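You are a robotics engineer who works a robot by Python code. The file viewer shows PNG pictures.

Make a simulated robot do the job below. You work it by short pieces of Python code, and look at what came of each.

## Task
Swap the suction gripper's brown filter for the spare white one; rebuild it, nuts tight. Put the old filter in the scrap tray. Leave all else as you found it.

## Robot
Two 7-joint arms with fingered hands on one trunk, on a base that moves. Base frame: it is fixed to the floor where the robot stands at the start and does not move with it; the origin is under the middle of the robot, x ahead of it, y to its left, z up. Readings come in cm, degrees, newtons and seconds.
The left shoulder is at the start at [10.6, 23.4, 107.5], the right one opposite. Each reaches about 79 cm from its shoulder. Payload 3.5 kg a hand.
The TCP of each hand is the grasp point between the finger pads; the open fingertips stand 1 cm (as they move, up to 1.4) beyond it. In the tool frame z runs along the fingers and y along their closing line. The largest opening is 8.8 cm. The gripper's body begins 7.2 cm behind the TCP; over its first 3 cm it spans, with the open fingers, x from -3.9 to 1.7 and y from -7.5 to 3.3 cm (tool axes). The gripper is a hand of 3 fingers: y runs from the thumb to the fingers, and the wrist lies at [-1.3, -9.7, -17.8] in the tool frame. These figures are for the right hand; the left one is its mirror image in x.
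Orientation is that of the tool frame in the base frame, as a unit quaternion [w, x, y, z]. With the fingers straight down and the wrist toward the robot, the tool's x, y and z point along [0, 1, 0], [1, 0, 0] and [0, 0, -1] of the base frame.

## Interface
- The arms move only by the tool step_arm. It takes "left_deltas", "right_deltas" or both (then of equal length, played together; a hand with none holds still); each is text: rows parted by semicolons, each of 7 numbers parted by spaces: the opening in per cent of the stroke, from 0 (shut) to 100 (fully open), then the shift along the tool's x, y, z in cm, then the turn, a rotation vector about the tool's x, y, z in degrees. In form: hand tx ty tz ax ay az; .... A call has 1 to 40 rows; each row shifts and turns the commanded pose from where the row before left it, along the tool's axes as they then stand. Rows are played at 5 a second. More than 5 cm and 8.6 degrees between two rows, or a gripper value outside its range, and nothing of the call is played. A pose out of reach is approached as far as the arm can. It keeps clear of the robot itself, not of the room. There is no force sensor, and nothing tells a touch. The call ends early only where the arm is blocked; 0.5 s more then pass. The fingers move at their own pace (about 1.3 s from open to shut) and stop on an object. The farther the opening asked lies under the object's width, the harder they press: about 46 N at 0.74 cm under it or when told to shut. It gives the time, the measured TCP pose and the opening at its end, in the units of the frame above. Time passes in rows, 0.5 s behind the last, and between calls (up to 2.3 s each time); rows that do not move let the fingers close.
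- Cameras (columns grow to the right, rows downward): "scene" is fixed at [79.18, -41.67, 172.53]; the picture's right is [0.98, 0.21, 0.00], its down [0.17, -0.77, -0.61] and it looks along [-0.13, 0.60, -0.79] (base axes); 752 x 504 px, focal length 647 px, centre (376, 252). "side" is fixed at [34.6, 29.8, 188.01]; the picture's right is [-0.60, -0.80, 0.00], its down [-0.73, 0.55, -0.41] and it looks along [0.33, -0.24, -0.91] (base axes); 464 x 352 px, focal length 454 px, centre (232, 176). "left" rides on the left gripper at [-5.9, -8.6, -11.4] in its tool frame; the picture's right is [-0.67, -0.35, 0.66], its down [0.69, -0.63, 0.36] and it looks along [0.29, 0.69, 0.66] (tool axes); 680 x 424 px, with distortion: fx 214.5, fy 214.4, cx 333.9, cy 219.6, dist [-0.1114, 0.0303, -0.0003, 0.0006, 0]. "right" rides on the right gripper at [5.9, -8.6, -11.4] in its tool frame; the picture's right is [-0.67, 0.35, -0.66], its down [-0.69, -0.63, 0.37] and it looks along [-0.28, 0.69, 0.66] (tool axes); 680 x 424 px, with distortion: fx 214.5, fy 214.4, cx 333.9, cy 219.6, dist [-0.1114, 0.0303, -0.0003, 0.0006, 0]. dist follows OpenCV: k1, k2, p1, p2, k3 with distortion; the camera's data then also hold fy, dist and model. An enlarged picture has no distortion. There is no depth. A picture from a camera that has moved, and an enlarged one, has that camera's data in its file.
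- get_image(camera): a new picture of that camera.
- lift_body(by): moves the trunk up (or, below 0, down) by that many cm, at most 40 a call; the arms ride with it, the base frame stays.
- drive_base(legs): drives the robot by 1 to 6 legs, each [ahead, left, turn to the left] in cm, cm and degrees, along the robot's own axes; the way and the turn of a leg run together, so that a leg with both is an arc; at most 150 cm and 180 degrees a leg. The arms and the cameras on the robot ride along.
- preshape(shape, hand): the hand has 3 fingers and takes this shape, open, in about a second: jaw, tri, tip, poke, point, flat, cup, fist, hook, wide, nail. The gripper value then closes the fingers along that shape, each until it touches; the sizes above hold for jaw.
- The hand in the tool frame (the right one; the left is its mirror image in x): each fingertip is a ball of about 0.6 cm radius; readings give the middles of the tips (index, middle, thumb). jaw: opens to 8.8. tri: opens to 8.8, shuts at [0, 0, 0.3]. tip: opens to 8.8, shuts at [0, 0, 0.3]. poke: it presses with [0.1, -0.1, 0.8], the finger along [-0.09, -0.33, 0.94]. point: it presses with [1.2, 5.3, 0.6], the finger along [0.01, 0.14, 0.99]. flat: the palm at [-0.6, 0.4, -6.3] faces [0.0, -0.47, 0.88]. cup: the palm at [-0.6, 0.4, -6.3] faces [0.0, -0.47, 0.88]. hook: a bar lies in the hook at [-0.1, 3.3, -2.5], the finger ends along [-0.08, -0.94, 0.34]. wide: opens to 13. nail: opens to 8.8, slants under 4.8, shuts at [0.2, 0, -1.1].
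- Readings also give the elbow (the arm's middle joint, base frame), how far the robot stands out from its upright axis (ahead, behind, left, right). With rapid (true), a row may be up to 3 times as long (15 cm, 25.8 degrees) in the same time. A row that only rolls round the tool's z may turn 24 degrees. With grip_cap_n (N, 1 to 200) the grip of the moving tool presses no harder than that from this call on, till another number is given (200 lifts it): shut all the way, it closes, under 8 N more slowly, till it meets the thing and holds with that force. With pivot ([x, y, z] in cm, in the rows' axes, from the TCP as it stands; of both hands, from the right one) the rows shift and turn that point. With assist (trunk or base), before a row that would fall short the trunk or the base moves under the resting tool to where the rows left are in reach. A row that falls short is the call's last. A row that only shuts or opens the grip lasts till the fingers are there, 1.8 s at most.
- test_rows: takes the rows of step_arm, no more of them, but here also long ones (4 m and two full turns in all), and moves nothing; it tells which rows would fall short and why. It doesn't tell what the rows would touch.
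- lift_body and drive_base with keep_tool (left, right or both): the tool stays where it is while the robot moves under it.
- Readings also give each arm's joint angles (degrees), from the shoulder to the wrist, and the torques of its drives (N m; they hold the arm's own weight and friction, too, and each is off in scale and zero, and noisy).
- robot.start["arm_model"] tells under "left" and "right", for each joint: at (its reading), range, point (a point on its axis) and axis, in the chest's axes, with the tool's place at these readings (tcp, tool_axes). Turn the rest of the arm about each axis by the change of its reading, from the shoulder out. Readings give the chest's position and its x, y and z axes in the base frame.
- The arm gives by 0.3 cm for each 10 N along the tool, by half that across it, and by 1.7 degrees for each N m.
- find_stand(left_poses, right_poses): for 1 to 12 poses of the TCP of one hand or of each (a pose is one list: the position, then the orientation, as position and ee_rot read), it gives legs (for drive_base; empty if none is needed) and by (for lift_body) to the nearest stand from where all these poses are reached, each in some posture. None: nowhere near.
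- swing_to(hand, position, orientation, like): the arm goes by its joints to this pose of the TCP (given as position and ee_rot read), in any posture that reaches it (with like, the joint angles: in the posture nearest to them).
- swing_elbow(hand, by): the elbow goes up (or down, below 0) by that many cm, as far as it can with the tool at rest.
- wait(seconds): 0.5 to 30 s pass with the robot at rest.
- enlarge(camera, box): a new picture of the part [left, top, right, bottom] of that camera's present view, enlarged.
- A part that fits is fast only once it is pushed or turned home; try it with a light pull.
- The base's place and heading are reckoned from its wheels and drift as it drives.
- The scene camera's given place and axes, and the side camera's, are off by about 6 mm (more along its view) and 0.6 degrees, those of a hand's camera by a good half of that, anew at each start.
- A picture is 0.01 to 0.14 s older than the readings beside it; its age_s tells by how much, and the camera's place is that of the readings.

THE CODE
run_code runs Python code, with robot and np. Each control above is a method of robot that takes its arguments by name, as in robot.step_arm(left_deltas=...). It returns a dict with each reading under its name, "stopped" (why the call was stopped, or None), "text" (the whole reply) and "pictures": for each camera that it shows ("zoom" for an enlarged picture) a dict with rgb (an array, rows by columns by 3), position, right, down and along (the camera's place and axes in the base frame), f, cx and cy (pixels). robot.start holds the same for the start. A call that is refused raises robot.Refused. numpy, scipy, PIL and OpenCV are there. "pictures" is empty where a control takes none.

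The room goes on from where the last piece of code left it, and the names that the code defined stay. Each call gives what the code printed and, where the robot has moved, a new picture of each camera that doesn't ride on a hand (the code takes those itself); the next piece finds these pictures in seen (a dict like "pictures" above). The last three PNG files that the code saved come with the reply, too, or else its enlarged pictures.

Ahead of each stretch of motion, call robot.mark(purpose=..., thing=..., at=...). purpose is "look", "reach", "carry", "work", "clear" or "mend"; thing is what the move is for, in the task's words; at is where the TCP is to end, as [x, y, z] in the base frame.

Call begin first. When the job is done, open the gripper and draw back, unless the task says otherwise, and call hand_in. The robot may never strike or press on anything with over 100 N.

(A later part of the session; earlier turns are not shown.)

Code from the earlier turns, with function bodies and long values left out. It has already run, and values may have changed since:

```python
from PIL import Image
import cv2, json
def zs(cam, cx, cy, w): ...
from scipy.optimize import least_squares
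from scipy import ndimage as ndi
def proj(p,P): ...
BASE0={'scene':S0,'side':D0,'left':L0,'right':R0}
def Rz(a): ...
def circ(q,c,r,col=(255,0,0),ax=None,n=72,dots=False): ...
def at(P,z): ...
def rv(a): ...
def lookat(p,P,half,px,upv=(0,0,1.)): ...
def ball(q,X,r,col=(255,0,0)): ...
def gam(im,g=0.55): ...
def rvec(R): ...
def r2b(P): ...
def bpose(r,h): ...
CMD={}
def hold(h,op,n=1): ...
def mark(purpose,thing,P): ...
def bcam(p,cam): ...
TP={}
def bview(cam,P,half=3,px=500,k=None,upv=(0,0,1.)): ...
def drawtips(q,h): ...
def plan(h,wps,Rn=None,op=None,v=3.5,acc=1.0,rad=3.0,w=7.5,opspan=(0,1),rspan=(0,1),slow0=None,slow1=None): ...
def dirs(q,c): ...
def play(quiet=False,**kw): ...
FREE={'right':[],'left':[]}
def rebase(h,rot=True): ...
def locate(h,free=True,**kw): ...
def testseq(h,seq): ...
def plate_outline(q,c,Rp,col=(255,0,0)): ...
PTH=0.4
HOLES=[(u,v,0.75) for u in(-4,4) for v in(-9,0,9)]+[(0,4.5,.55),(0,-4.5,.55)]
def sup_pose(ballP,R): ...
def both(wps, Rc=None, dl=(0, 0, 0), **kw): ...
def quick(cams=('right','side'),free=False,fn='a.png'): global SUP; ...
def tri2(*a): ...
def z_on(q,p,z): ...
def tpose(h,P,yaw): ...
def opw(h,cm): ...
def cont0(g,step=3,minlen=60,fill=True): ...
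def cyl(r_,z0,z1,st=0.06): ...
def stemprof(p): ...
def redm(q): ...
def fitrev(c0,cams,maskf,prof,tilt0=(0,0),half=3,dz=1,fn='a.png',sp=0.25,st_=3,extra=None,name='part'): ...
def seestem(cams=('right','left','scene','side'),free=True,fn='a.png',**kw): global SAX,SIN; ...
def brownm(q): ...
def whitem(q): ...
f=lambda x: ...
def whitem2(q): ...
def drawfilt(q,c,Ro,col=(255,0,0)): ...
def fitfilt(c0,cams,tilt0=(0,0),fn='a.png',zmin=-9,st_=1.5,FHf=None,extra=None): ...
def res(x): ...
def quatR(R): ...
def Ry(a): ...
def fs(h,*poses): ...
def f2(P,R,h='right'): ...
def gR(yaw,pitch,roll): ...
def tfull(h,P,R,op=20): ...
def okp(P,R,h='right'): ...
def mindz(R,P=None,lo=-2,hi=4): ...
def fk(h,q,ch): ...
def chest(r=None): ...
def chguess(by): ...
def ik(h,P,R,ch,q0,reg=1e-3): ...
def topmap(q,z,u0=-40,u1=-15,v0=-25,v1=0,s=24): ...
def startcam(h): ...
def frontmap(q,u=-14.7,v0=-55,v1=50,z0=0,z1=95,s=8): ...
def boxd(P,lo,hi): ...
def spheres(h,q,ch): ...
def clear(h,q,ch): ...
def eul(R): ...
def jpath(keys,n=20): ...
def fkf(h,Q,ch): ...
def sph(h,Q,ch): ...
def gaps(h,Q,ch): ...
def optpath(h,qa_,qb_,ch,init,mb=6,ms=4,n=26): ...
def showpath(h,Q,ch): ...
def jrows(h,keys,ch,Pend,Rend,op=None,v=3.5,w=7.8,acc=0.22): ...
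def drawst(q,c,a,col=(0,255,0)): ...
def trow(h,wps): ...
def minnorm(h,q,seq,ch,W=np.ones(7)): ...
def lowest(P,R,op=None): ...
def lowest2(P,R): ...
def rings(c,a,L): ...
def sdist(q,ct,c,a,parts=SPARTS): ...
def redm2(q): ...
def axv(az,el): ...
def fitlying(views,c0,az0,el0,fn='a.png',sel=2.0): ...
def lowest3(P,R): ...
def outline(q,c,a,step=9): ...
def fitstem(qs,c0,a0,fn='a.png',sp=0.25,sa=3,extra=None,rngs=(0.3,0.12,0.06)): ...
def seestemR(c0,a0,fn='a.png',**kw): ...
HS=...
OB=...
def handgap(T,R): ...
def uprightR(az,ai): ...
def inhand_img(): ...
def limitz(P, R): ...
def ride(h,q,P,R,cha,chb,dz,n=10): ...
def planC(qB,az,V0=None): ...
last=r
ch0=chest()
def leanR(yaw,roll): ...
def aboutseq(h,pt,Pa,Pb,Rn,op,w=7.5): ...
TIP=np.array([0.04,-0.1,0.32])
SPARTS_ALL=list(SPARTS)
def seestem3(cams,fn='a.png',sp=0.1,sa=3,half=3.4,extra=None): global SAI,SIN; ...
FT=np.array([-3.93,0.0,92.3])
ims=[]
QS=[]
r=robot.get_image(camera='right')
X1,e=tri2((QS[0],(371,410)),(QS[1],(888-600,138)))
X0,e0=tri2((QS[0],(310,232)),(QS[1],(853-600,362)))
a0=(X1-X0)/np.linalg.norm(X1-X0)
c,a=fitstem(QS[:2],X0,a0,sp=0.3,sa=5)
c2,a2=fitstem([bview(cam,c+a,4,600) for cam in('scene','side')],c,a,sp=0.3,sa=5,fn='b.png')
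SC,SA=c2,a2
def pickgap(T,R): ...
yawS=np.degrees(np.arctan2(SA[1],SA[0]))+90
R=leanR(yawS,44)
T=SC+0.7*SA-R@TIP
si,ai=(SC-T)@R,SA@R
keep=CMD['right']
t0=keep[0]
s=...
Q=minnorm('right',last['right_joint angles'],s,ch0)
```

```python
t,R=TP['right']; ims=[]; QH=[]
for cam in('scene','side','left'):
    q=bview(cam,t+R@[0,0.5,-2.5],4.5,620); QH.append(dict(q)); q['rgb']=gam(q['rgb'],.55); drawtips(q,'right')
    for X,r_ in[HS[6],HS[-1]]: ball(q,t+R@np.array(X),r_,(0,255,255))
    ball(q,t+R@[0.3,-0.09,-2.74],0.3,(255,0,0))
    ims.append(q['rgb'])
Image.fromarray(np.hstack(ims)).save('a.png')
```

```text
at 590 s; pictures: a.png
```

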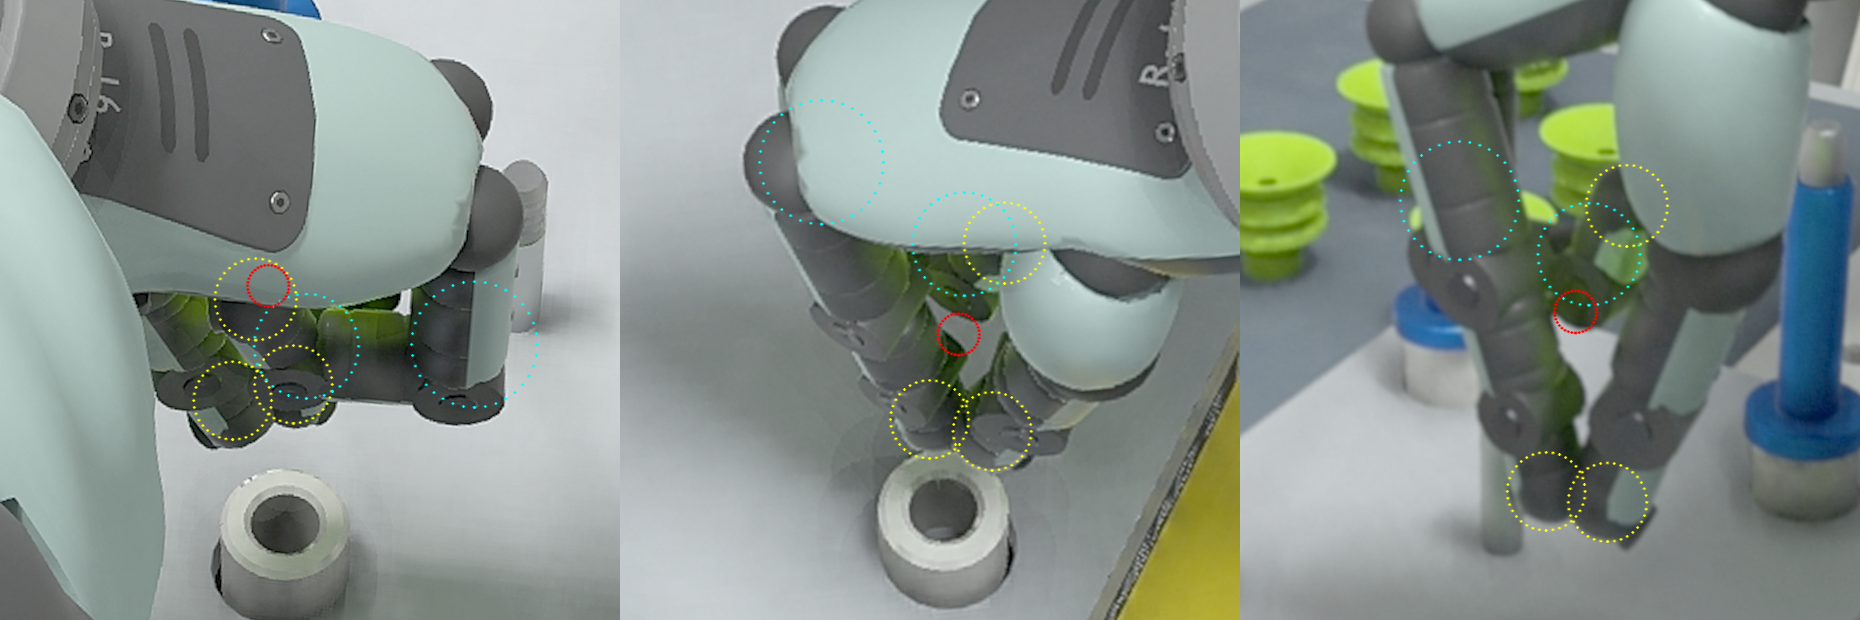

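```python
def inplane(q,p,x):
    d=dirs(q,np.array([p],float))[0]@R; o=(q['position']-t)@R; return (o+d*(x-o[0])/d[0]).round(2)
for nm,p in[('DIP face',(292,392)),('PIP face',(455,402))]: print(nm,[inplane(QH[0],p,x) for x in(-1.4,-1.8,-2.2)])
print('DIP left',[inplane(QH[2],(350,297),x) for x in(-0.3,-1)])
X,e=tri2((QH[0],(292,372)),(QH[2],(350,292))); print(((X-t)@R).round(2),e)
```

```text
DIP face [array([-1.4 ,  0.17, -2.66]), array([-1.8 ,  0.15, -3.44]), array([-2.2 ,  0.13, -4.23])]
PIP face [array([-1.4 ,  2.53, -2.1 ]), array([-1.8 ,  2.49, -2.89]), array([-2.2 ,  2.44, -3.68])]
DIP left [array([-0.3 ,  0.02, -2.73]), array([-1.  ,  0.4 , -2.38])]
[-0.94  0.27 -2.48] [array([ 5.5, -3. ]), array([5.8, 1.8])]
at 590 s; pictures: none, as the robot has not moved
```

```python
HS[6]=([-.95,2.55,-2.15],.75); HS[-1]=([-.95,.25,-2.5],.68); HS[1]=([0,2,-.8],.68); HS[10]=([0,-2,-.8],.7)
SPIN=2.15
for roll in(30,34,38,42):
    R=leanR(yawS,roll); T=SC+SPIN*SA-R@TIP; si,ai=(SC-T)@R,SA@R
    print(roll,'pick',pickgap(T,R),'barb-finger %.2f'%(np.linalg.norm(si+3.65*ai-HS[-1][0])-.68-.38),'at filter',[(az,float(round(handgap(np.array([-3.95,0,93.0])-uprightR(az,ai)@si,uprightR(az,ai))[0],1))) for az in(10,0,-10,-20)])
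    keep=CMD['right']; t0=keep[0]
    s=plan('right',[at(t0,101.5),at(T,101.5)+[0,-1,0],T+[0,-0.4,1.8]],R,op=27,v=3.3,acc=0.6,rad=[2,5],rspan=(0.2,0.9),opspan=(0,0.6)); Q=minnorm('right',last['right_joint angles'],s+[(27,T,R)],ch0); print('   ',Q[-1].round(0))
    for az in(10,0):
        Rf=uprightR(az,ai); CMD['right']=(T,R); Pf=np.array([-3.95,0,93.0])-Rf@si
        s2=plan('right',[at(T,104.8),at(Pf,104.8),Pf],Rf,v=3.3,rad=3); CMD['right']=keep; Q2=minnorm('right',Q[-1],s2,ch0); print('   ',az,Q2[-1].round(0),'min j6 %.0f'%np.abs(Q2[:,5]).min(),testseq('right',s[::2]+s2)[:150])
```

```text
30 pick (np.float64(0.30765121250745997), 'holder[ 0. -2. -1.]') barb-finger 0.67 at filter [(10, 2.1), (0, 2.0), (-10, 2.2), (-20, 2.3)]
    [  68.   78.  -96.  120. -167.   21.  -77.]
    10 [ 130.    4. -117.  101. -127.   96. -112.] min j6 21 every row is in reach
    0 [ 130.    2. -118.   94. -121.  100. -114.] min j6 21 every row is in reach
34 pick (np.float64(0.24345315546487578), 'holder[ 0. -2. -1.]') barb-finger 0.61 at filter [(10, 2.3), (0, 2.5), (-10, 2.7), (-20, 2.5)]
    [  63.   79.  -91.  118. -164.   15.  -78.]
    10 [ 130.    7. -116.  104. -129.   94. -109.] min j6 16 every row is in reach
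    0 [ 129.    5. -116.   97. -123.   99. -110.] min j6 16 every row is in reach
38 pick (np.float64(0.17813958689706677), 'holder[ 0. -2. -1.]') barb-finger 0.55 at filter [(10, 2.5), (0, 2.7), (-10, 2.9), (-20, 2.6)]
    [  58.   79.  -87.  116. -158.   10.  -81.]
    10 [ 129.   10. -115.  106. -130.   92. -106.] min j6 10 every row is in reach
    0 [ 127.    8. -115.  100. -125.   97. -107.] min j6 10 every row is in reach
42 pick (np.float64(0.11181787185283365), 'holder[ 0. -2. -1.]') barb-finger 0.51 at filter [(10, 2.7), (0, 3.0), (-10, 2.9), (-20, 2.7)]
    [  54.   78.  -83.  114. -148.    5.  -87.]
    10 [ 126.   13. -113.  108. -134.   92. -105.] min j6 5 every row is in reach
    0 [ 125.   11. -112.  103. -129.   98. -105.] min j6 5 every row is in reach
at 597 s; pictures: scene, side
```

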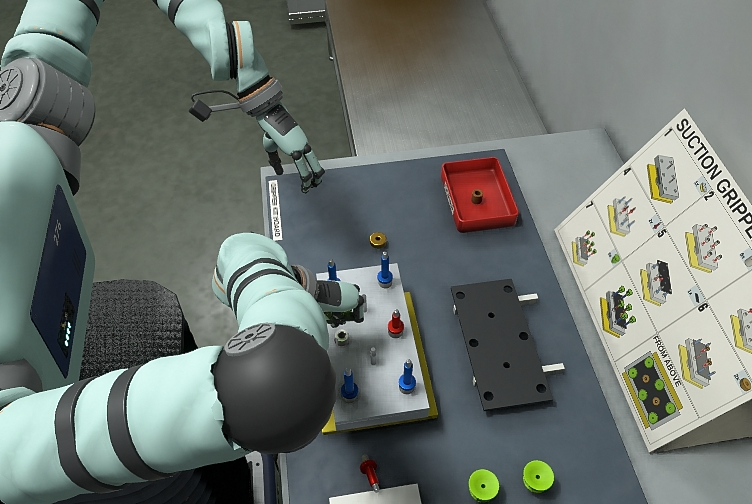

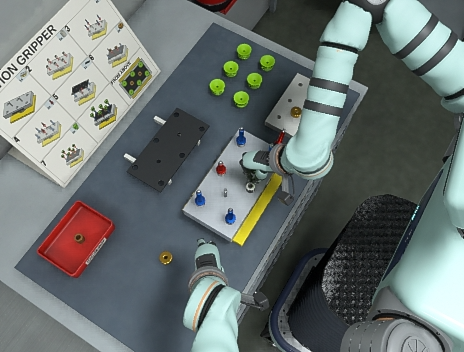

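```python
SPIN=2.05; RP=leanR(yawS,32); T=SC+SPIN*SA-RP@TIP; t0=CMD['right'][0]
s=plan('right',[at(t0,101.5),at(T,101.5)+[0,-1,0],T+[0,0,1.6]],RP,op=26,v=3.3,acc=0.6,rad=[2,5],rspan=(0.2,0.9),opspan=(0,0.6)); assert 'every' in testseq('right',s)
mark('mend','fallen red stem',T)
r=play(right=s); print(r['right_joint angles'])
FREE['right']=[]; t,R=locate('right'); SIN,SAI=(SC-t)@R,SA@R
c,a=seestem3(('right','scene','side'),sp=0.1,sa=2,extra=lambda q:drawtips(q,'right')); print(c-SC)
```

```text
right t=603.4 pos [ -2.2  -19.33  87.35] err [ 0.01 -0.02  0.13] ypr [ 9.29 32.11 -0.22] w 2.25 tips [[0.14, 1.68, 0.36], [-0.68, -0.33, -3.94], [-0.03, -1.76, 0.18]] 
[62.8, 80.9, -87.5, 122.2, -155.9, 20.5, -88.1]
  right see: 0/0 pts 12/14 edges rms 0.27 sd 0.071 tcp [ -2.28 -19.2   87.33] [ 9.21 32.13 -0.1 ] vs read [-0.09  0.13 -0.03] vs cmd [-0.08  0.11  0.1 ]
  stem [ -2.649 -17.207  84.687] axis [ 0.148 -0.925  0.351] az -80.9 el 20.5 sd [0.   0.01 0.01 0.39 0.17] [25, 55, 62]
  in hand [ 0.31 -0.05  3.31] [-0.606 -0.001 -0.795] s=2.54 tips off [ 1.273 -0.05  -0.971] plug end [ -2.99 -15.08  83.88] tilt 69.5
[-0.005  0.001 -0.035]
at 603 s; pictures: scene, side, a.png
```

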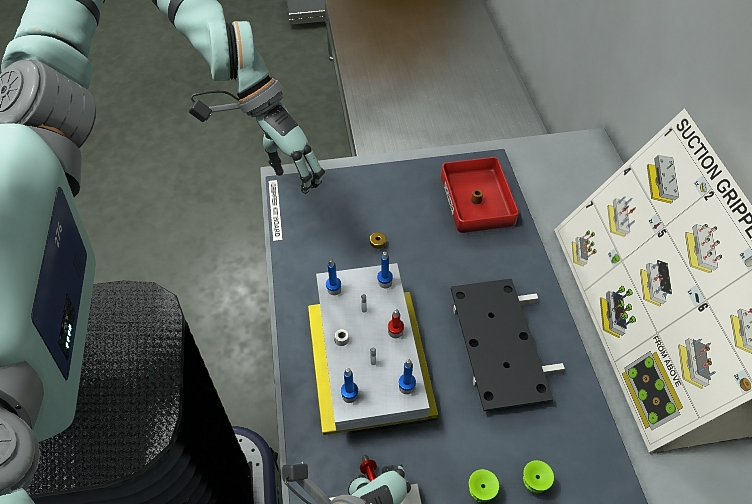

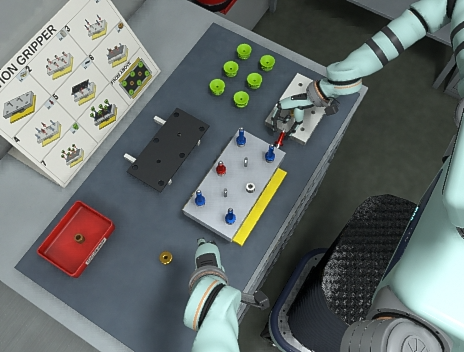

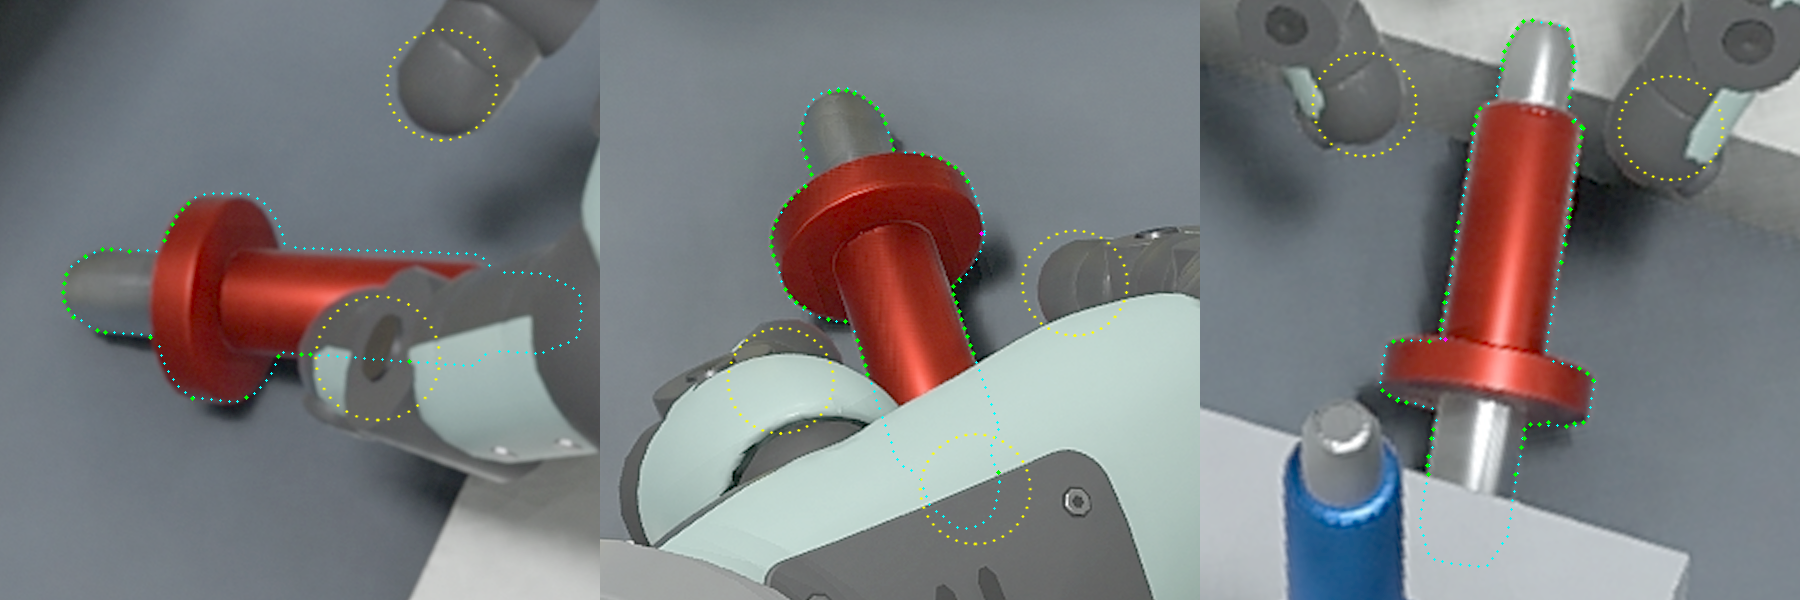

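```python
SC=np.array([-2.646,-17.21,84.715]); SA=np.array([0.15,-0.932,0.332]); SA/=np.linalg.norm(SA)
t=(TP['right'][0]+bpose(last,'right')[0])/2; R=TP['right'][1]; d=SC+SPIN*SA-(t+R@TIP); print(d)
P=CMD['right'][0]+d
r=play(right=plan('right',[P],v=0.6,acc=0.4))
t,R=locate('right',free=False); SIN,SAI=(SC-t)@R,SA@R; print('tips vs axis (pnp)',(t+R@TIP-SC-SPIN*SA).round(2),'(read)',(bpose(last,'right')[0]+R@TIP-SC-SPIN*SA).round(2))
ims=[]
for cam in('right','side'):
    q=bview(cam,SC+1.5*SA,3.4,600); q['rgb']=gam(q['rgb'],.6); drawtips(q,'right')
    for p in outline(q,SC,SA)[0]: cv2.circle(q['rgb'],(int(p[0]),int(p[1])),1,(0,255,255),-1)
    ims.append(q['rgb'])
Image.fromarray(np.hstack(ims)).save('a.png')
```

```text
[ 0.032 -0.043 -1.696]
right t=604.6 pos [ -2.13 -19.32  85.68] err [0.04 0.03 0.15] ypr [ 9.43 32.17 -0.1 ] w 2.25 tips [[0.14, 1.68, 0.36], [-0.68, -0.33, -3.94], [-0.03, -1.76, 0.18]] 
  right see: 0/0 pts 15/17 edges rms 0.42 sd 0.059 tcp [ -2.24 -19.31  85.61] [ 9.25 32.14 -0.03] vs read [-0.11  0.01 -0.08] vs cmd [-0.07  0.04  0.08]
tips vs axis (pnp) [-0.03 -0.01 -0.04] (read) [ 0.08 -0.01  0.04]
at 605 s; pictures: scene, side, a.png
```

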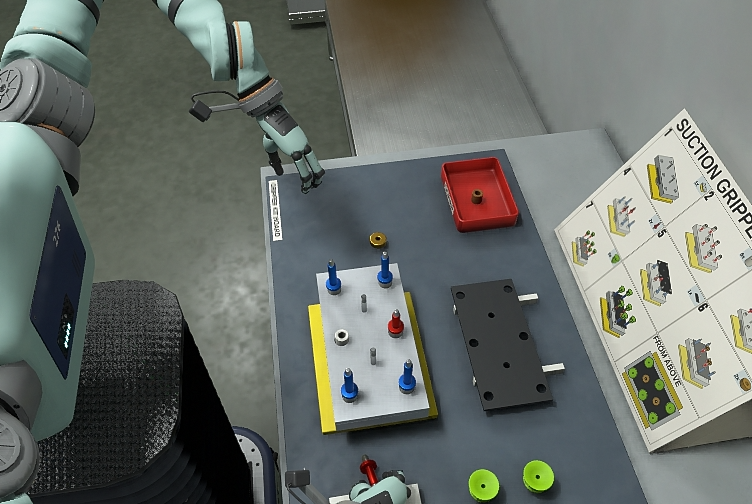

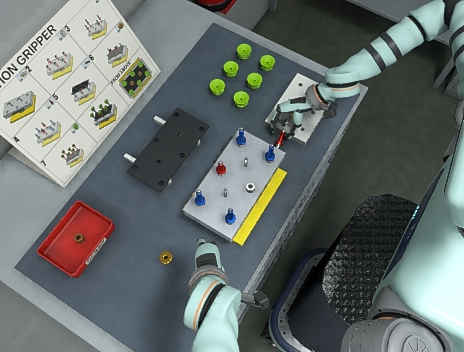

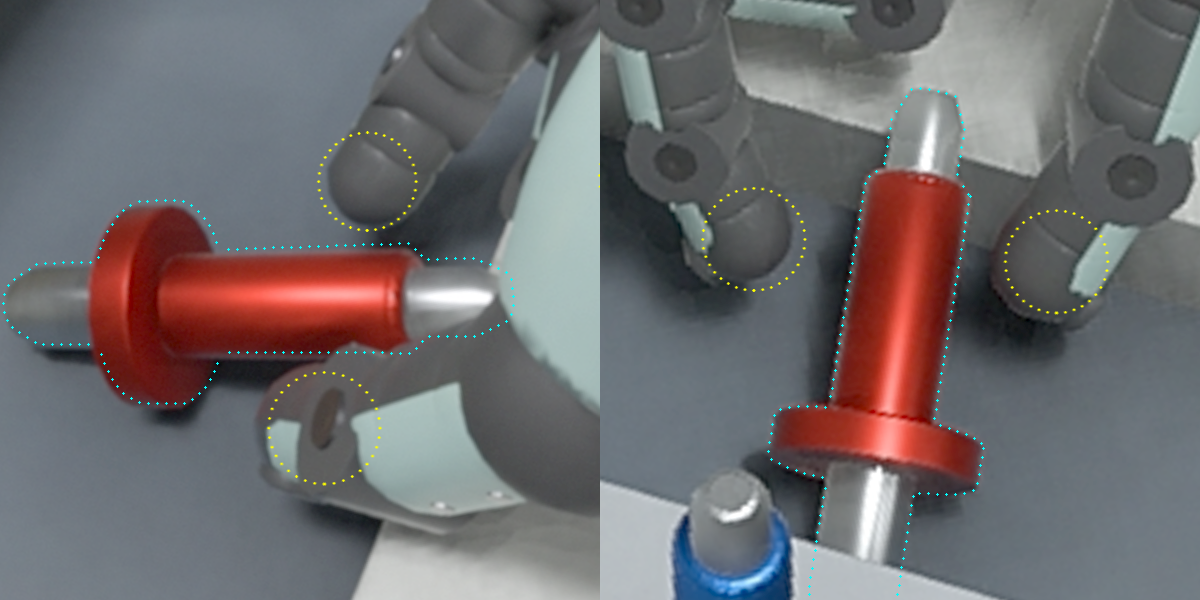

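```python
r=play(right=hold('right',0),grip_cap_n=2.5)
t,R=locate('right',free=False,quiet=True); SIN,SAI=(SC-t)@R,SA@R
c,a=seestem3(('right','scene','side'),sp=0.1,sa=2,fn='b.png',extra=lambda q:drawtips(q,'right'))
r=play(right=plan('right',[CMD['right'][0]+[0,0,1.6]],v=0.5,acc=0.4))
t,R=locate('right',quiet=True)
c,a=seestem3(('right','scene','side'),sp=0.1,sa=4,extra=lambda q:drawtips(q,'right'))
```

```text
right t=605.9 pos [ -2.14 -19.33  85.7 ] err [0.03 0.03 0.17] ypr [ 9.14 32.12 -0.18] w 0.94 tips [[0.11, 0.9, 0.25], [-0.72, -0.28, -4.35], [0.01, -1.19, 0.3]] 
  stem [ -2.56  -17.23   84.702] axis [ 0.129 -0.93   0.343] az -82.1 el 20.1 sd [0.   0.01 0.01 0.29 0.18] [37, 56, 52]
  in hand [ 1.32 -0.1   1.87] [-0.611 -0.023 -0.791] s=2.01 tips off [-0.054  0.048  0.04 ] plug end [ -2.86 -15.09  83.91] tilt 69.9
right t=607.0 pos [ -2.16 -19.24  87.19] err [0.01 0.11 0.06] ypr [ 9.14 32.12 -0.18] w 0.94 tips [[0.11, 0.9, 0.25], [-0.72, -0.28, -4.35], [0.01, -1.19, 0.3]] 
  stem [ -2.554 -17.152  86.085] axis [ 0.108 -0.916  0.386] az -83.3 el 22.7 sd [0.   0.01 0.01 0.29 0.17] [43, 51, 44]
  in hand [1.18 0.05 2.07] [-0.575 -0.039 -0.817] s=2.10 tips off [ 0.061 -0.072 -0.04 ] plug end [ -2.8  -15.05  85.2 ] tilt 67.3
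at 607 s; pictures: scene, side, b.png, a.png
```

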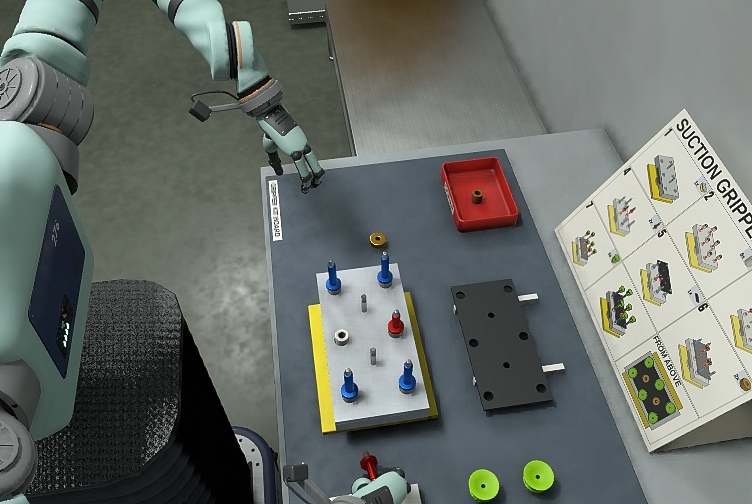

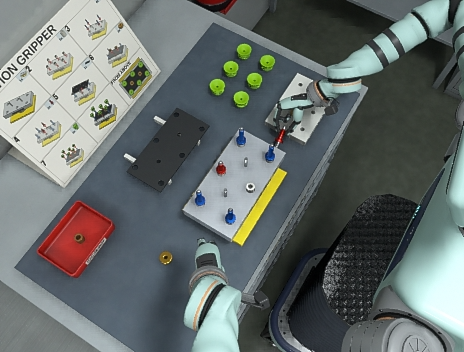

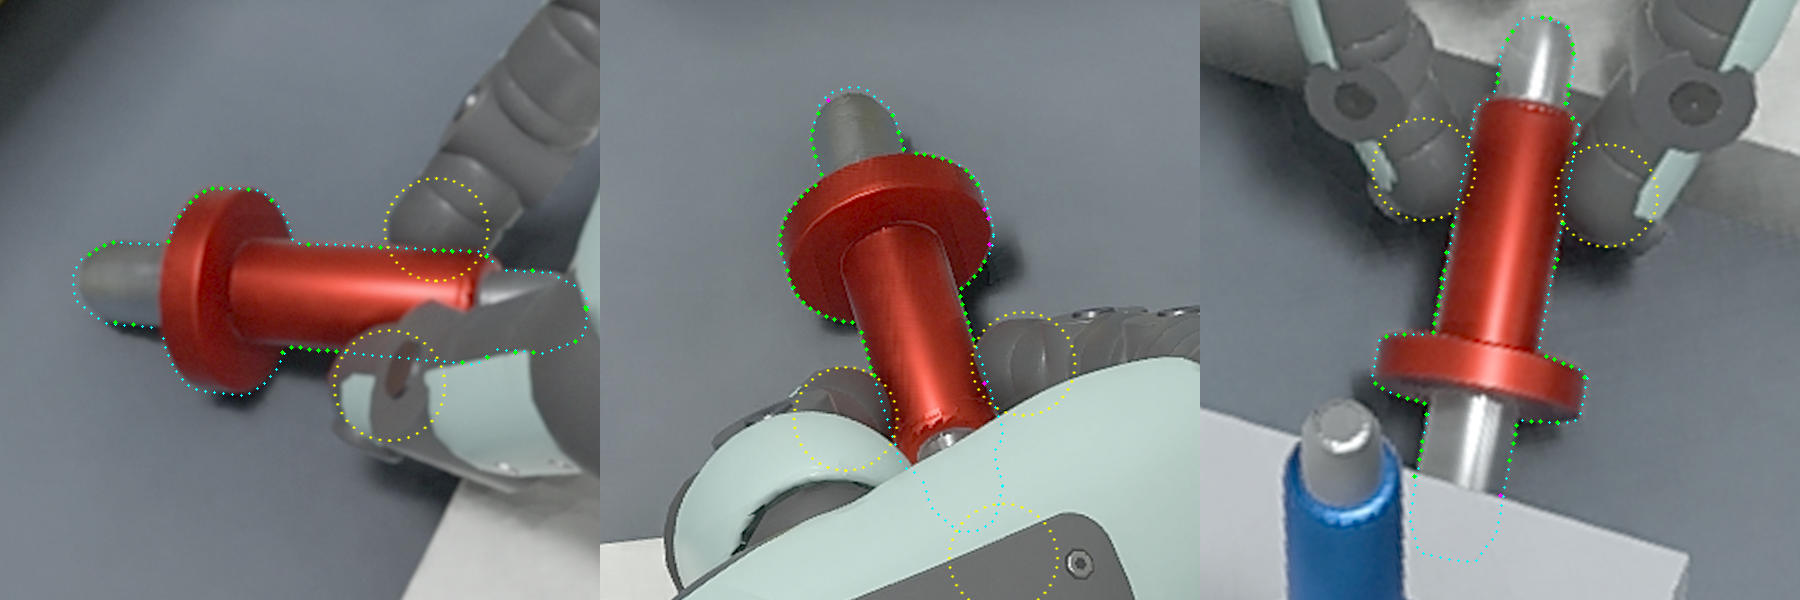

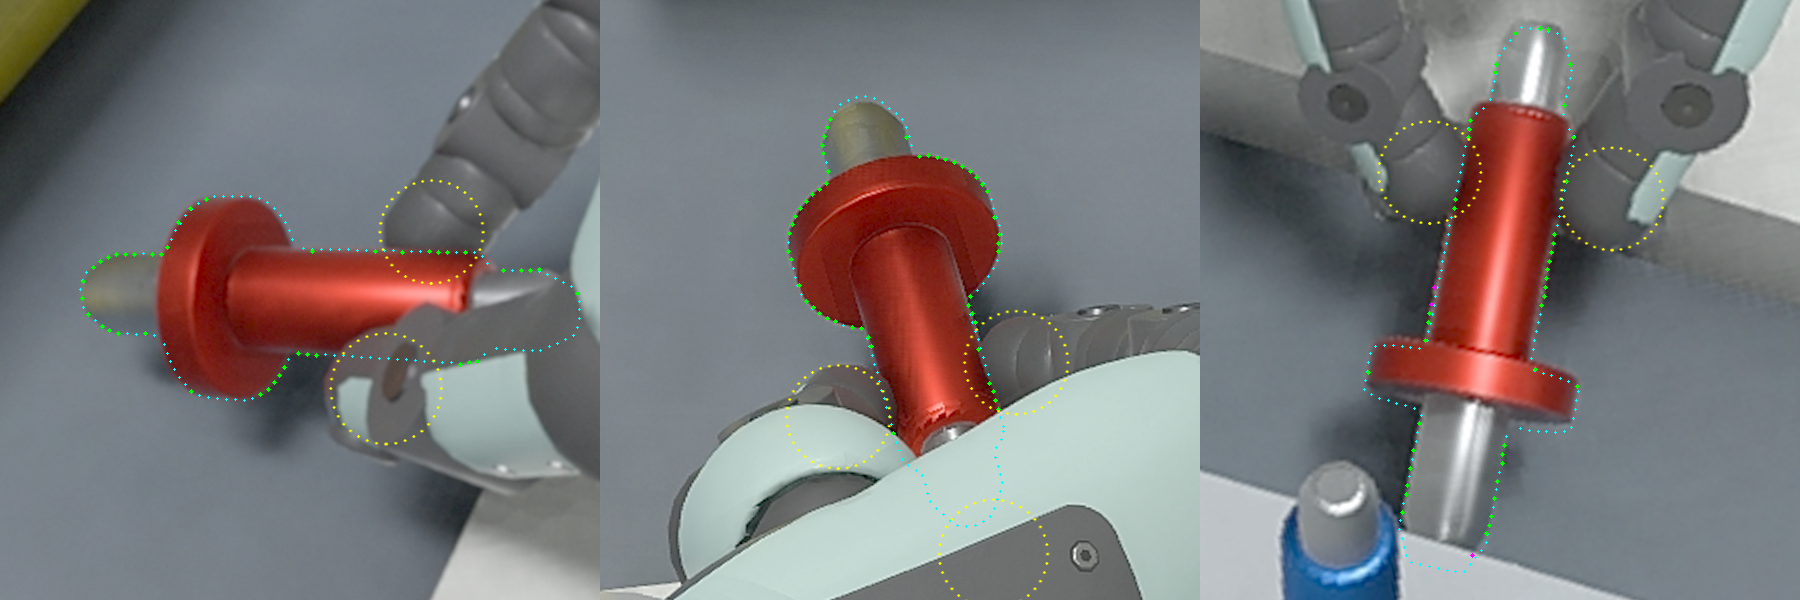

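```python
s=plan('right',[[-2.4,-18.5,96]],leanR(6,-8),v=2,acc=0.4,w=6,rspan=(0.1,1)); assert 'every' in testseq('right',s)
mark('carry','near red stem',[-3.95,0,95.3])
r=play(right=s); print(r['right_joint angles'])
t,R=locate('right'); locate('left',quiet=True)
c,a=seestem3(('right','scene','side','left'),sp=0.2,sa=8,extra=lambda q:drawtips(q,'right'))
```

```text
right t=610.4 pos [ -2.41 -18.39  96.08] err [-0.01  0.11  0.08] ypr [ 6.06 -7.66 -0.38] w 0.79 tips [[0.02, 0.96, 0.39], [-0.72, -0.28, -4.35], [0.03, -1.12, 0.25]] 
[87.7, 69.6, -88.3, 136.4, -162.2, 91.2, -119.7]
  right see: 2/2 pts 19/19 edges rms 0.54 sd 0.038 tcp [ -2.41 -18.4   96.04] [ 6.11 -7.72 -0.25] vs read [-0.   -0.01 -0.04] vs cmd [-0.01  0.1   0.04]
  stem [ -2.578 -17.469  93.896] axis [ 0.057 -0.447  0.892] az -82.7 el 63.2 sd [0.   0.01 0.01 0.35 0.19] [36, 37, 46, 20]
  in hand [ 1.22 -0.07  2.  ] [-0.567  0.013 -0.824] s=2.05 tips off [-0.017 -0.053  0.011] plug end [ -2.71 -16.44  91.84] tilt 26.8
at 610 s; pictures: scene, side
```

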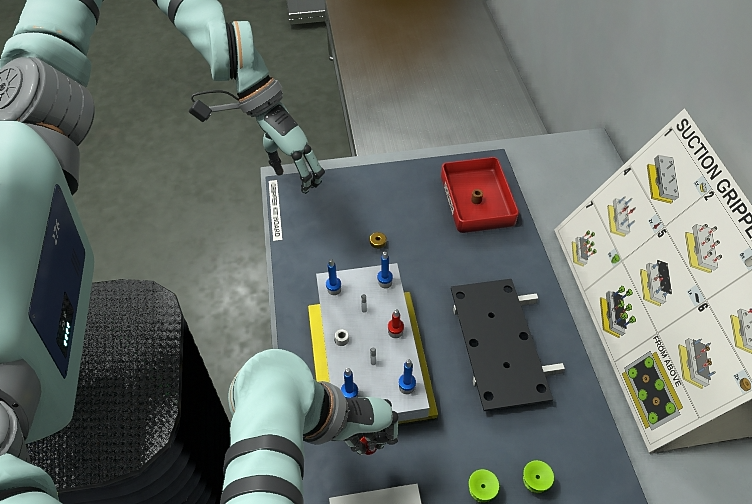

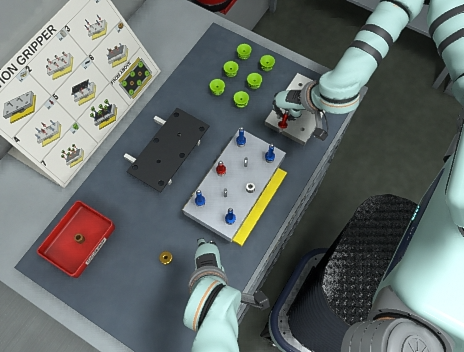

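```python
rebase('right'); t0=CMD['right'][0]; RF=uprightR(5,SAI); PF=FT+[0,0,2.95]-RF@SIN
s=plan('right',[[-1.2,-16.5,102.5],[-1.5,-6,102.5],at(PF,102),PF],RF,v=2.4,acc=0.45,w=6,rad=[3,3,2],slow1=(1,0.7),rspan=(0.05,0.85)); ts=testseq('right',s); print(len(s),ts,min(handgap(x[1],x[2]) for x in s))
def stemgap(T,R):
    return min(np.hypot(max(0,np.hypot(P[0]-u,P[1]-v)-ro),max(0,P[2]-z))-r_ for s_,r_ in[(-2.1,.5),(-1,.5),(-.25,1.2),(1,.6)] for P in[T+R@(SIN+s_*SAI)] for (u,v),z,ro in OB)
print(min(stemgap(x[1],x[2]) for x in s)); assert 'every' in ts
r=play(right=s); print(r['right_joint angles'],r2b(r['right_elbow']))
t,R=locate('right'); locate('left',quiet=True)
c,a=seestem3(('right','scene','left'),sp=0.2,sa=5,extra=lambda q:circ(q,FT,0.62,(255,255,0),dots=True,n=20))
```

```text
17 every row is in reach (np.float64(3.1335847443663636), '(-4, -9)[ 0. -1.  0.]')
1.1053635430074984
right t=614.7 pos [-3.82  0.04 97.72] err [ 0.08 -0.09  0.14] ypr [  4.97 -34.64  -0.9 ] w 0.79 tips [[0.02, 0.96, 0.39], [-0.72, -0.28, -4.35], [0.03, -1.12, 0.25]] 
[120.0, 14.4, -103.9, 105.2, -144.1, 115.0, -119.6] [-11.11  -15.442 129.258]
  right see: 3/3 pts 20/20 edges rms 0.61 sd 0.027 tcp [-3.82  0.1  97.6 ] [  4.83 -34.61  -0.93] vs read [-0.    0.06 -0.12] vs cmd [ 0.08 -0.03  0.02]
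  stem [-3.857 -0.018 95.244] axis [ 0.014 -0.01   1.   ] az -33.8 el 89.0 sd [0.01 0.01 0.01 0.22 0.18] [37, 51, 15]
  in hand [ 1.24 -0.09  2.01] [-0.577  0.03  -0.816] s=2.07 tips off [-0.01  -0.075  0.005] plug end [-3.89  0.   92.94] tilt 1.0
at 615 s; pictures: scene, side, a.png
```

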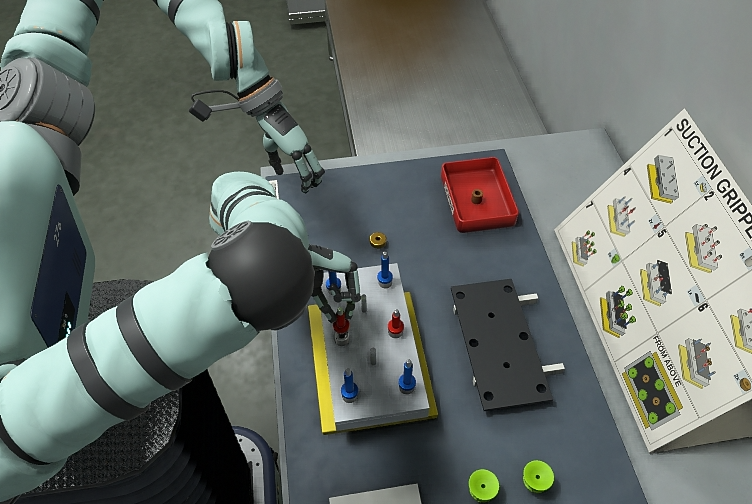

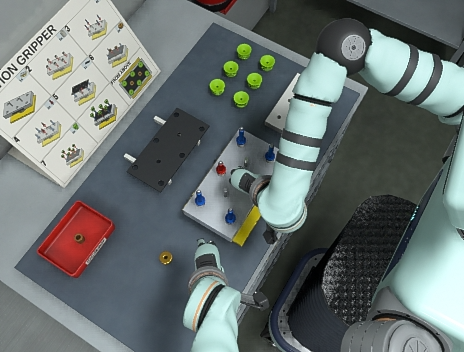

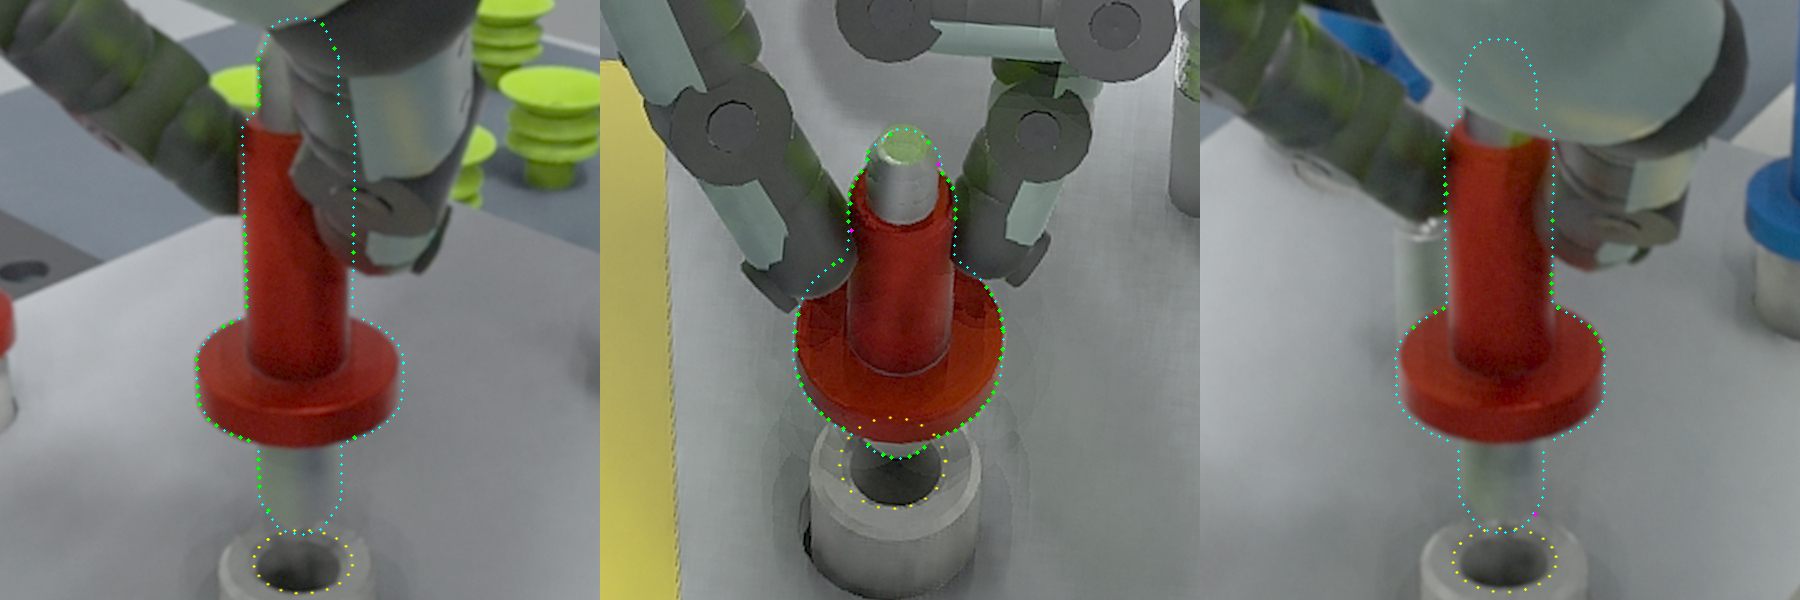

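```python
t0=CMD['right'][0]
r=play(right=plan('right',[t0+[-0.01,0,-1.5],t0+[-0.07,0,-2.38]],v=0.5,acc=0.35,rad=0.3))
t,R=locate('right',free=False); SPARTS=SPARTS_ALL[:3]
c,a=seestem3(('right','scene','left'),sp=0.2,sa=5)
```

```text
right t=616.2 pos [-3.76  0.08 95.13] err [ 0.21 -0.06 -0.07] ypr [  4.77 -34.61  -0.8 ] w 0.79 tips [[0.02, 0.96, 0.39], [-0.72, -0.28, -4.35], [0.03, -1.12, 0.25]] 
  right see: 3/3 pts 16/18 edges rms 0.42 sd 0.023 tcp [-3.84  0.14 95.16] [  4.85 -34.56  -0.75] vs read [-0.08  0.06  0.02] vs cmd [ 0.13  0.   -0.05]
  stem [-3.882  0.01  92.838] axis [ 0.012 -0.005  1.   ] az -23.3 el 89.2 sd [0.01 0.01 0.01 0.29 0.2 ] [39, 56, 19]
  in hand [ 1.21 -0.08  1.98] [-0.572  0.025 -0.82 ] s=2.03 tips off [-0.013 -0.069  0.007] plug end [-3.91  0.02 90.54] tilt 0.8
at 616 s; pictures: scene, side, a.png
```

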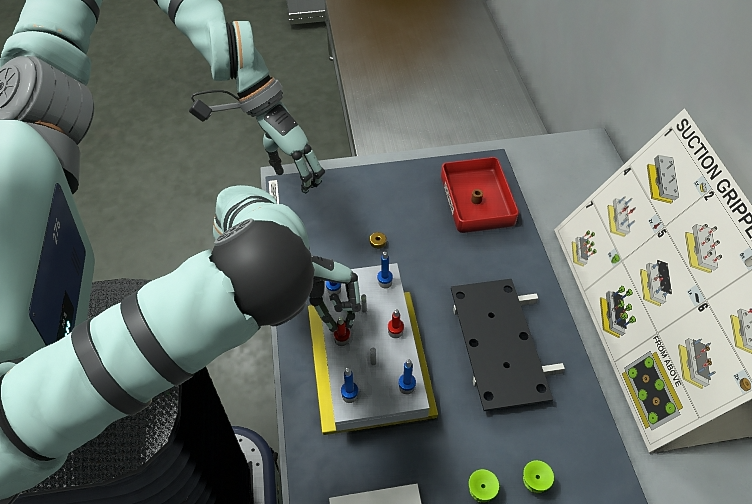

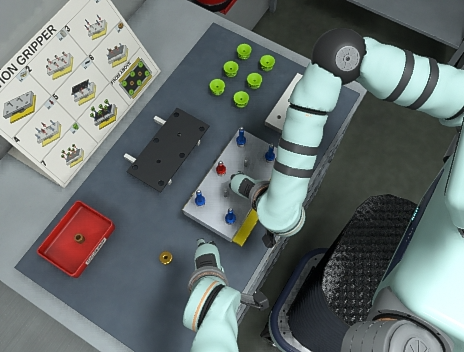

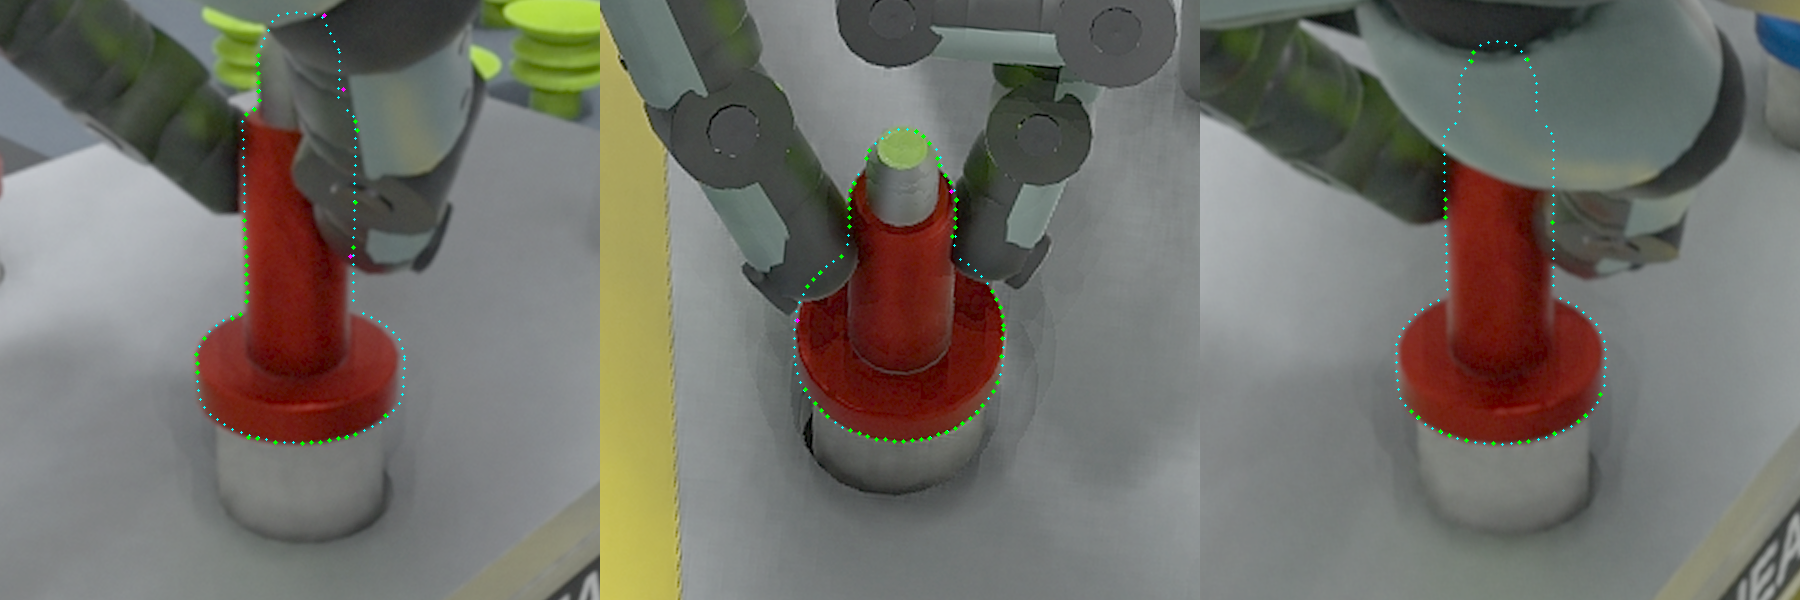

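```python
print(PTH,HOLES)
def plateviews(c,cams):
    return [bcam(zs(cam,*proj(bcam(BASE0[cam],cam),c),{'scene':265,'side':150}[cam]),cam) if cam in('scene','side') else bview(cam,c,11,900) for cam in cams]
def fitplate2(qs,c0,R0,fn='a.png',rngs=(0.7,0.3,0.15),sp=(0.3,0.3,0.2),sr=(1.5,1.0,0.8),extra=None):
    G_=[ndi.gaussian_filter(np.asarray(q['rgb']).astype(np.float32),(0.8,0.8,0)) for q in qs]; x=np.zeros(6)
    pose_=lambda x:(c0+x[:3],rv(np.radians(x[3:]))@R0)
    for rg_ in rngs:
        c,Rp=pose_(x); E=[]
        for k,(q,g) in enumerate(zip(qs,G_)):
            o=(q['position']-c)@Rp; S=[]
            for sg in(1,-1):
                S+=[(np.array([sg*5.2,v,0.]),np.array([sg,0,0.])) for v in np.arange(-10.5,10.6,0.7)]+[(np.array([u,sg*11,0.]),np.array([0,sg,0.])) for u in np.arange(-4.8,4.9,0.6)]
            for hx,hy,hr in HOLES: S+=[(np.array([hx+hr*np.cos(a),hy+hr*np.sin(a),0]),-np.array([np.cos(a),np.sin(a),0])) for a in np.linspace(0,2*np.pi,12,endpoint=False)]
            for X,nn in S:
                if np.dot(o-X,nn)>0: X=X-[0,0,PTH]
                tg=np.array([-nn[1],nn[0],0]); p=proj(q,c+Rp@X); d=proj(q,c+Rp@(X+0.01*tg))-p; d/=np.linalg.norm(d); n=np.array([-d[1],d[0]])
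                if np.dot(n,proj(q,c+Rp@(X+0.01*nn))-p)<0: n=-n
                H,Wd=g.shape[:2]; sc=q['f']/np.dot(c+Rp@X-q['position'],q['along']); rng=max(2.5,rg_*sc); m_=max(2.5,0.12*sc)
                if not(rng+m_+2<p[0]<Wd-rng-m_-2 and rng+m_+2<p[1]<H-rng-m_-2): continue
                ss=np.arange(-rng-m_,rng+m_+.1,0.25); pp=p[None]+ss[:,None]*n-0.5; v=np.stack([ndi.map_coordinates(g[...,j],[pp[:,1],pp[:,0]],order=1) for j in range(3)],1)
                gr=np.gradient(v.max(1))*4; km=int(m_*4); w=(gr*np.exp(-0.5*(ss/rng)**2))[km:-km]; i=np.argmax(w)+km; ci,co=v[i-km],v[min(i+km,len(v)-1)]
                if gr[i]<2.5 or gr[i]<gr[i-1] or gr[i]<gr[i+1] or ci.max()>110 or ci.max()-ci.min()>0.2*ci.max()+4 or co.max()<ci.max()*1.15+4 or (co[1]>1.07*co[0] and co[1]>co[2] and co[2]>co[0]): continue
                E.append((k,X,p+ss[i]*n,n,sc))
        def res(x,fs):
            c,Rp=pose_(x); e=np.array([np.dot(proj(qs[k],c+Rp@X)-m,n)/sc/0.025 for k,X,m,n,sc in E])
            return np.concatenate([0.6*np.sign(e)*fs*np.sqrt(np.log1p((e/fs)**2)),x[:3]/sp,x[3:]/sr])
        for fs_ in(8,2,1): s=least_squares(res,x,args=(fs_,)); x=s.x
    c,Rp=pose_(x); ok=np.abs(s.fun[:-6])<0.8; ims=[]
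    for k,q in enumerate(qs):
        q2=lookat(q,c,12.5,760); q2['rgb']=gam(q2['rgb'],.6); plate_outline(q2,c,Rp)
        for (kk,X,m,n,sc),g in zip(E,ok):
            if kk==k: p=proj(q2,q['position']+dirs(q,m[None])[0]*50); cv2.circle(q2['rgb'],(int(p[0]),int(p[1])),2,(0,255,0) if g else (255,0,255),-1)
        if extra: extra(q2)
        ims.append(cv2.resize(q2['rgb'],(1800//max(3,len(qs)),)*2,interpolation=cv2.INTER_AREA) if len(qs)>2 else q2['rgb'])
    Image.fromarray(np.hstack(ims)).save(fn)
    print('  plate',c.round(2),'rot',np.degrees(rvec(Rp)).round(2),'sd',np.sqrt(np.diag(np.linalg.inv(s.jac.T@s.jac))).round(2),[int(sum(g for e,g in zip(E,ok) if e[0]==k)) for k in range(len(qs))],len(E)); return c,Rp
c0=np.array([20.34,-0.6,85.33]); pc,pR=fitplate2(plateviews(c0,('scene','side')),c0,Rz(-0.5))
```

```text
0.4 [(-4, -9, 0.75), (-4, 0, 0.75), (-4, 9, 0.75), (4, -9, 0.75), (4, 0, 0.75), (4, 9, 0.75), (0, 4.5, 0.55), (0, -4.5, 0.55)]
  plate [20.39 -0.44 85.34] rot [-1.28 -0.89 -0.82] sd [0.02 0.01 0.05 0.29 0.2  0.1 ] [42, 71] 120
at 616 s; pictures: a.png
```

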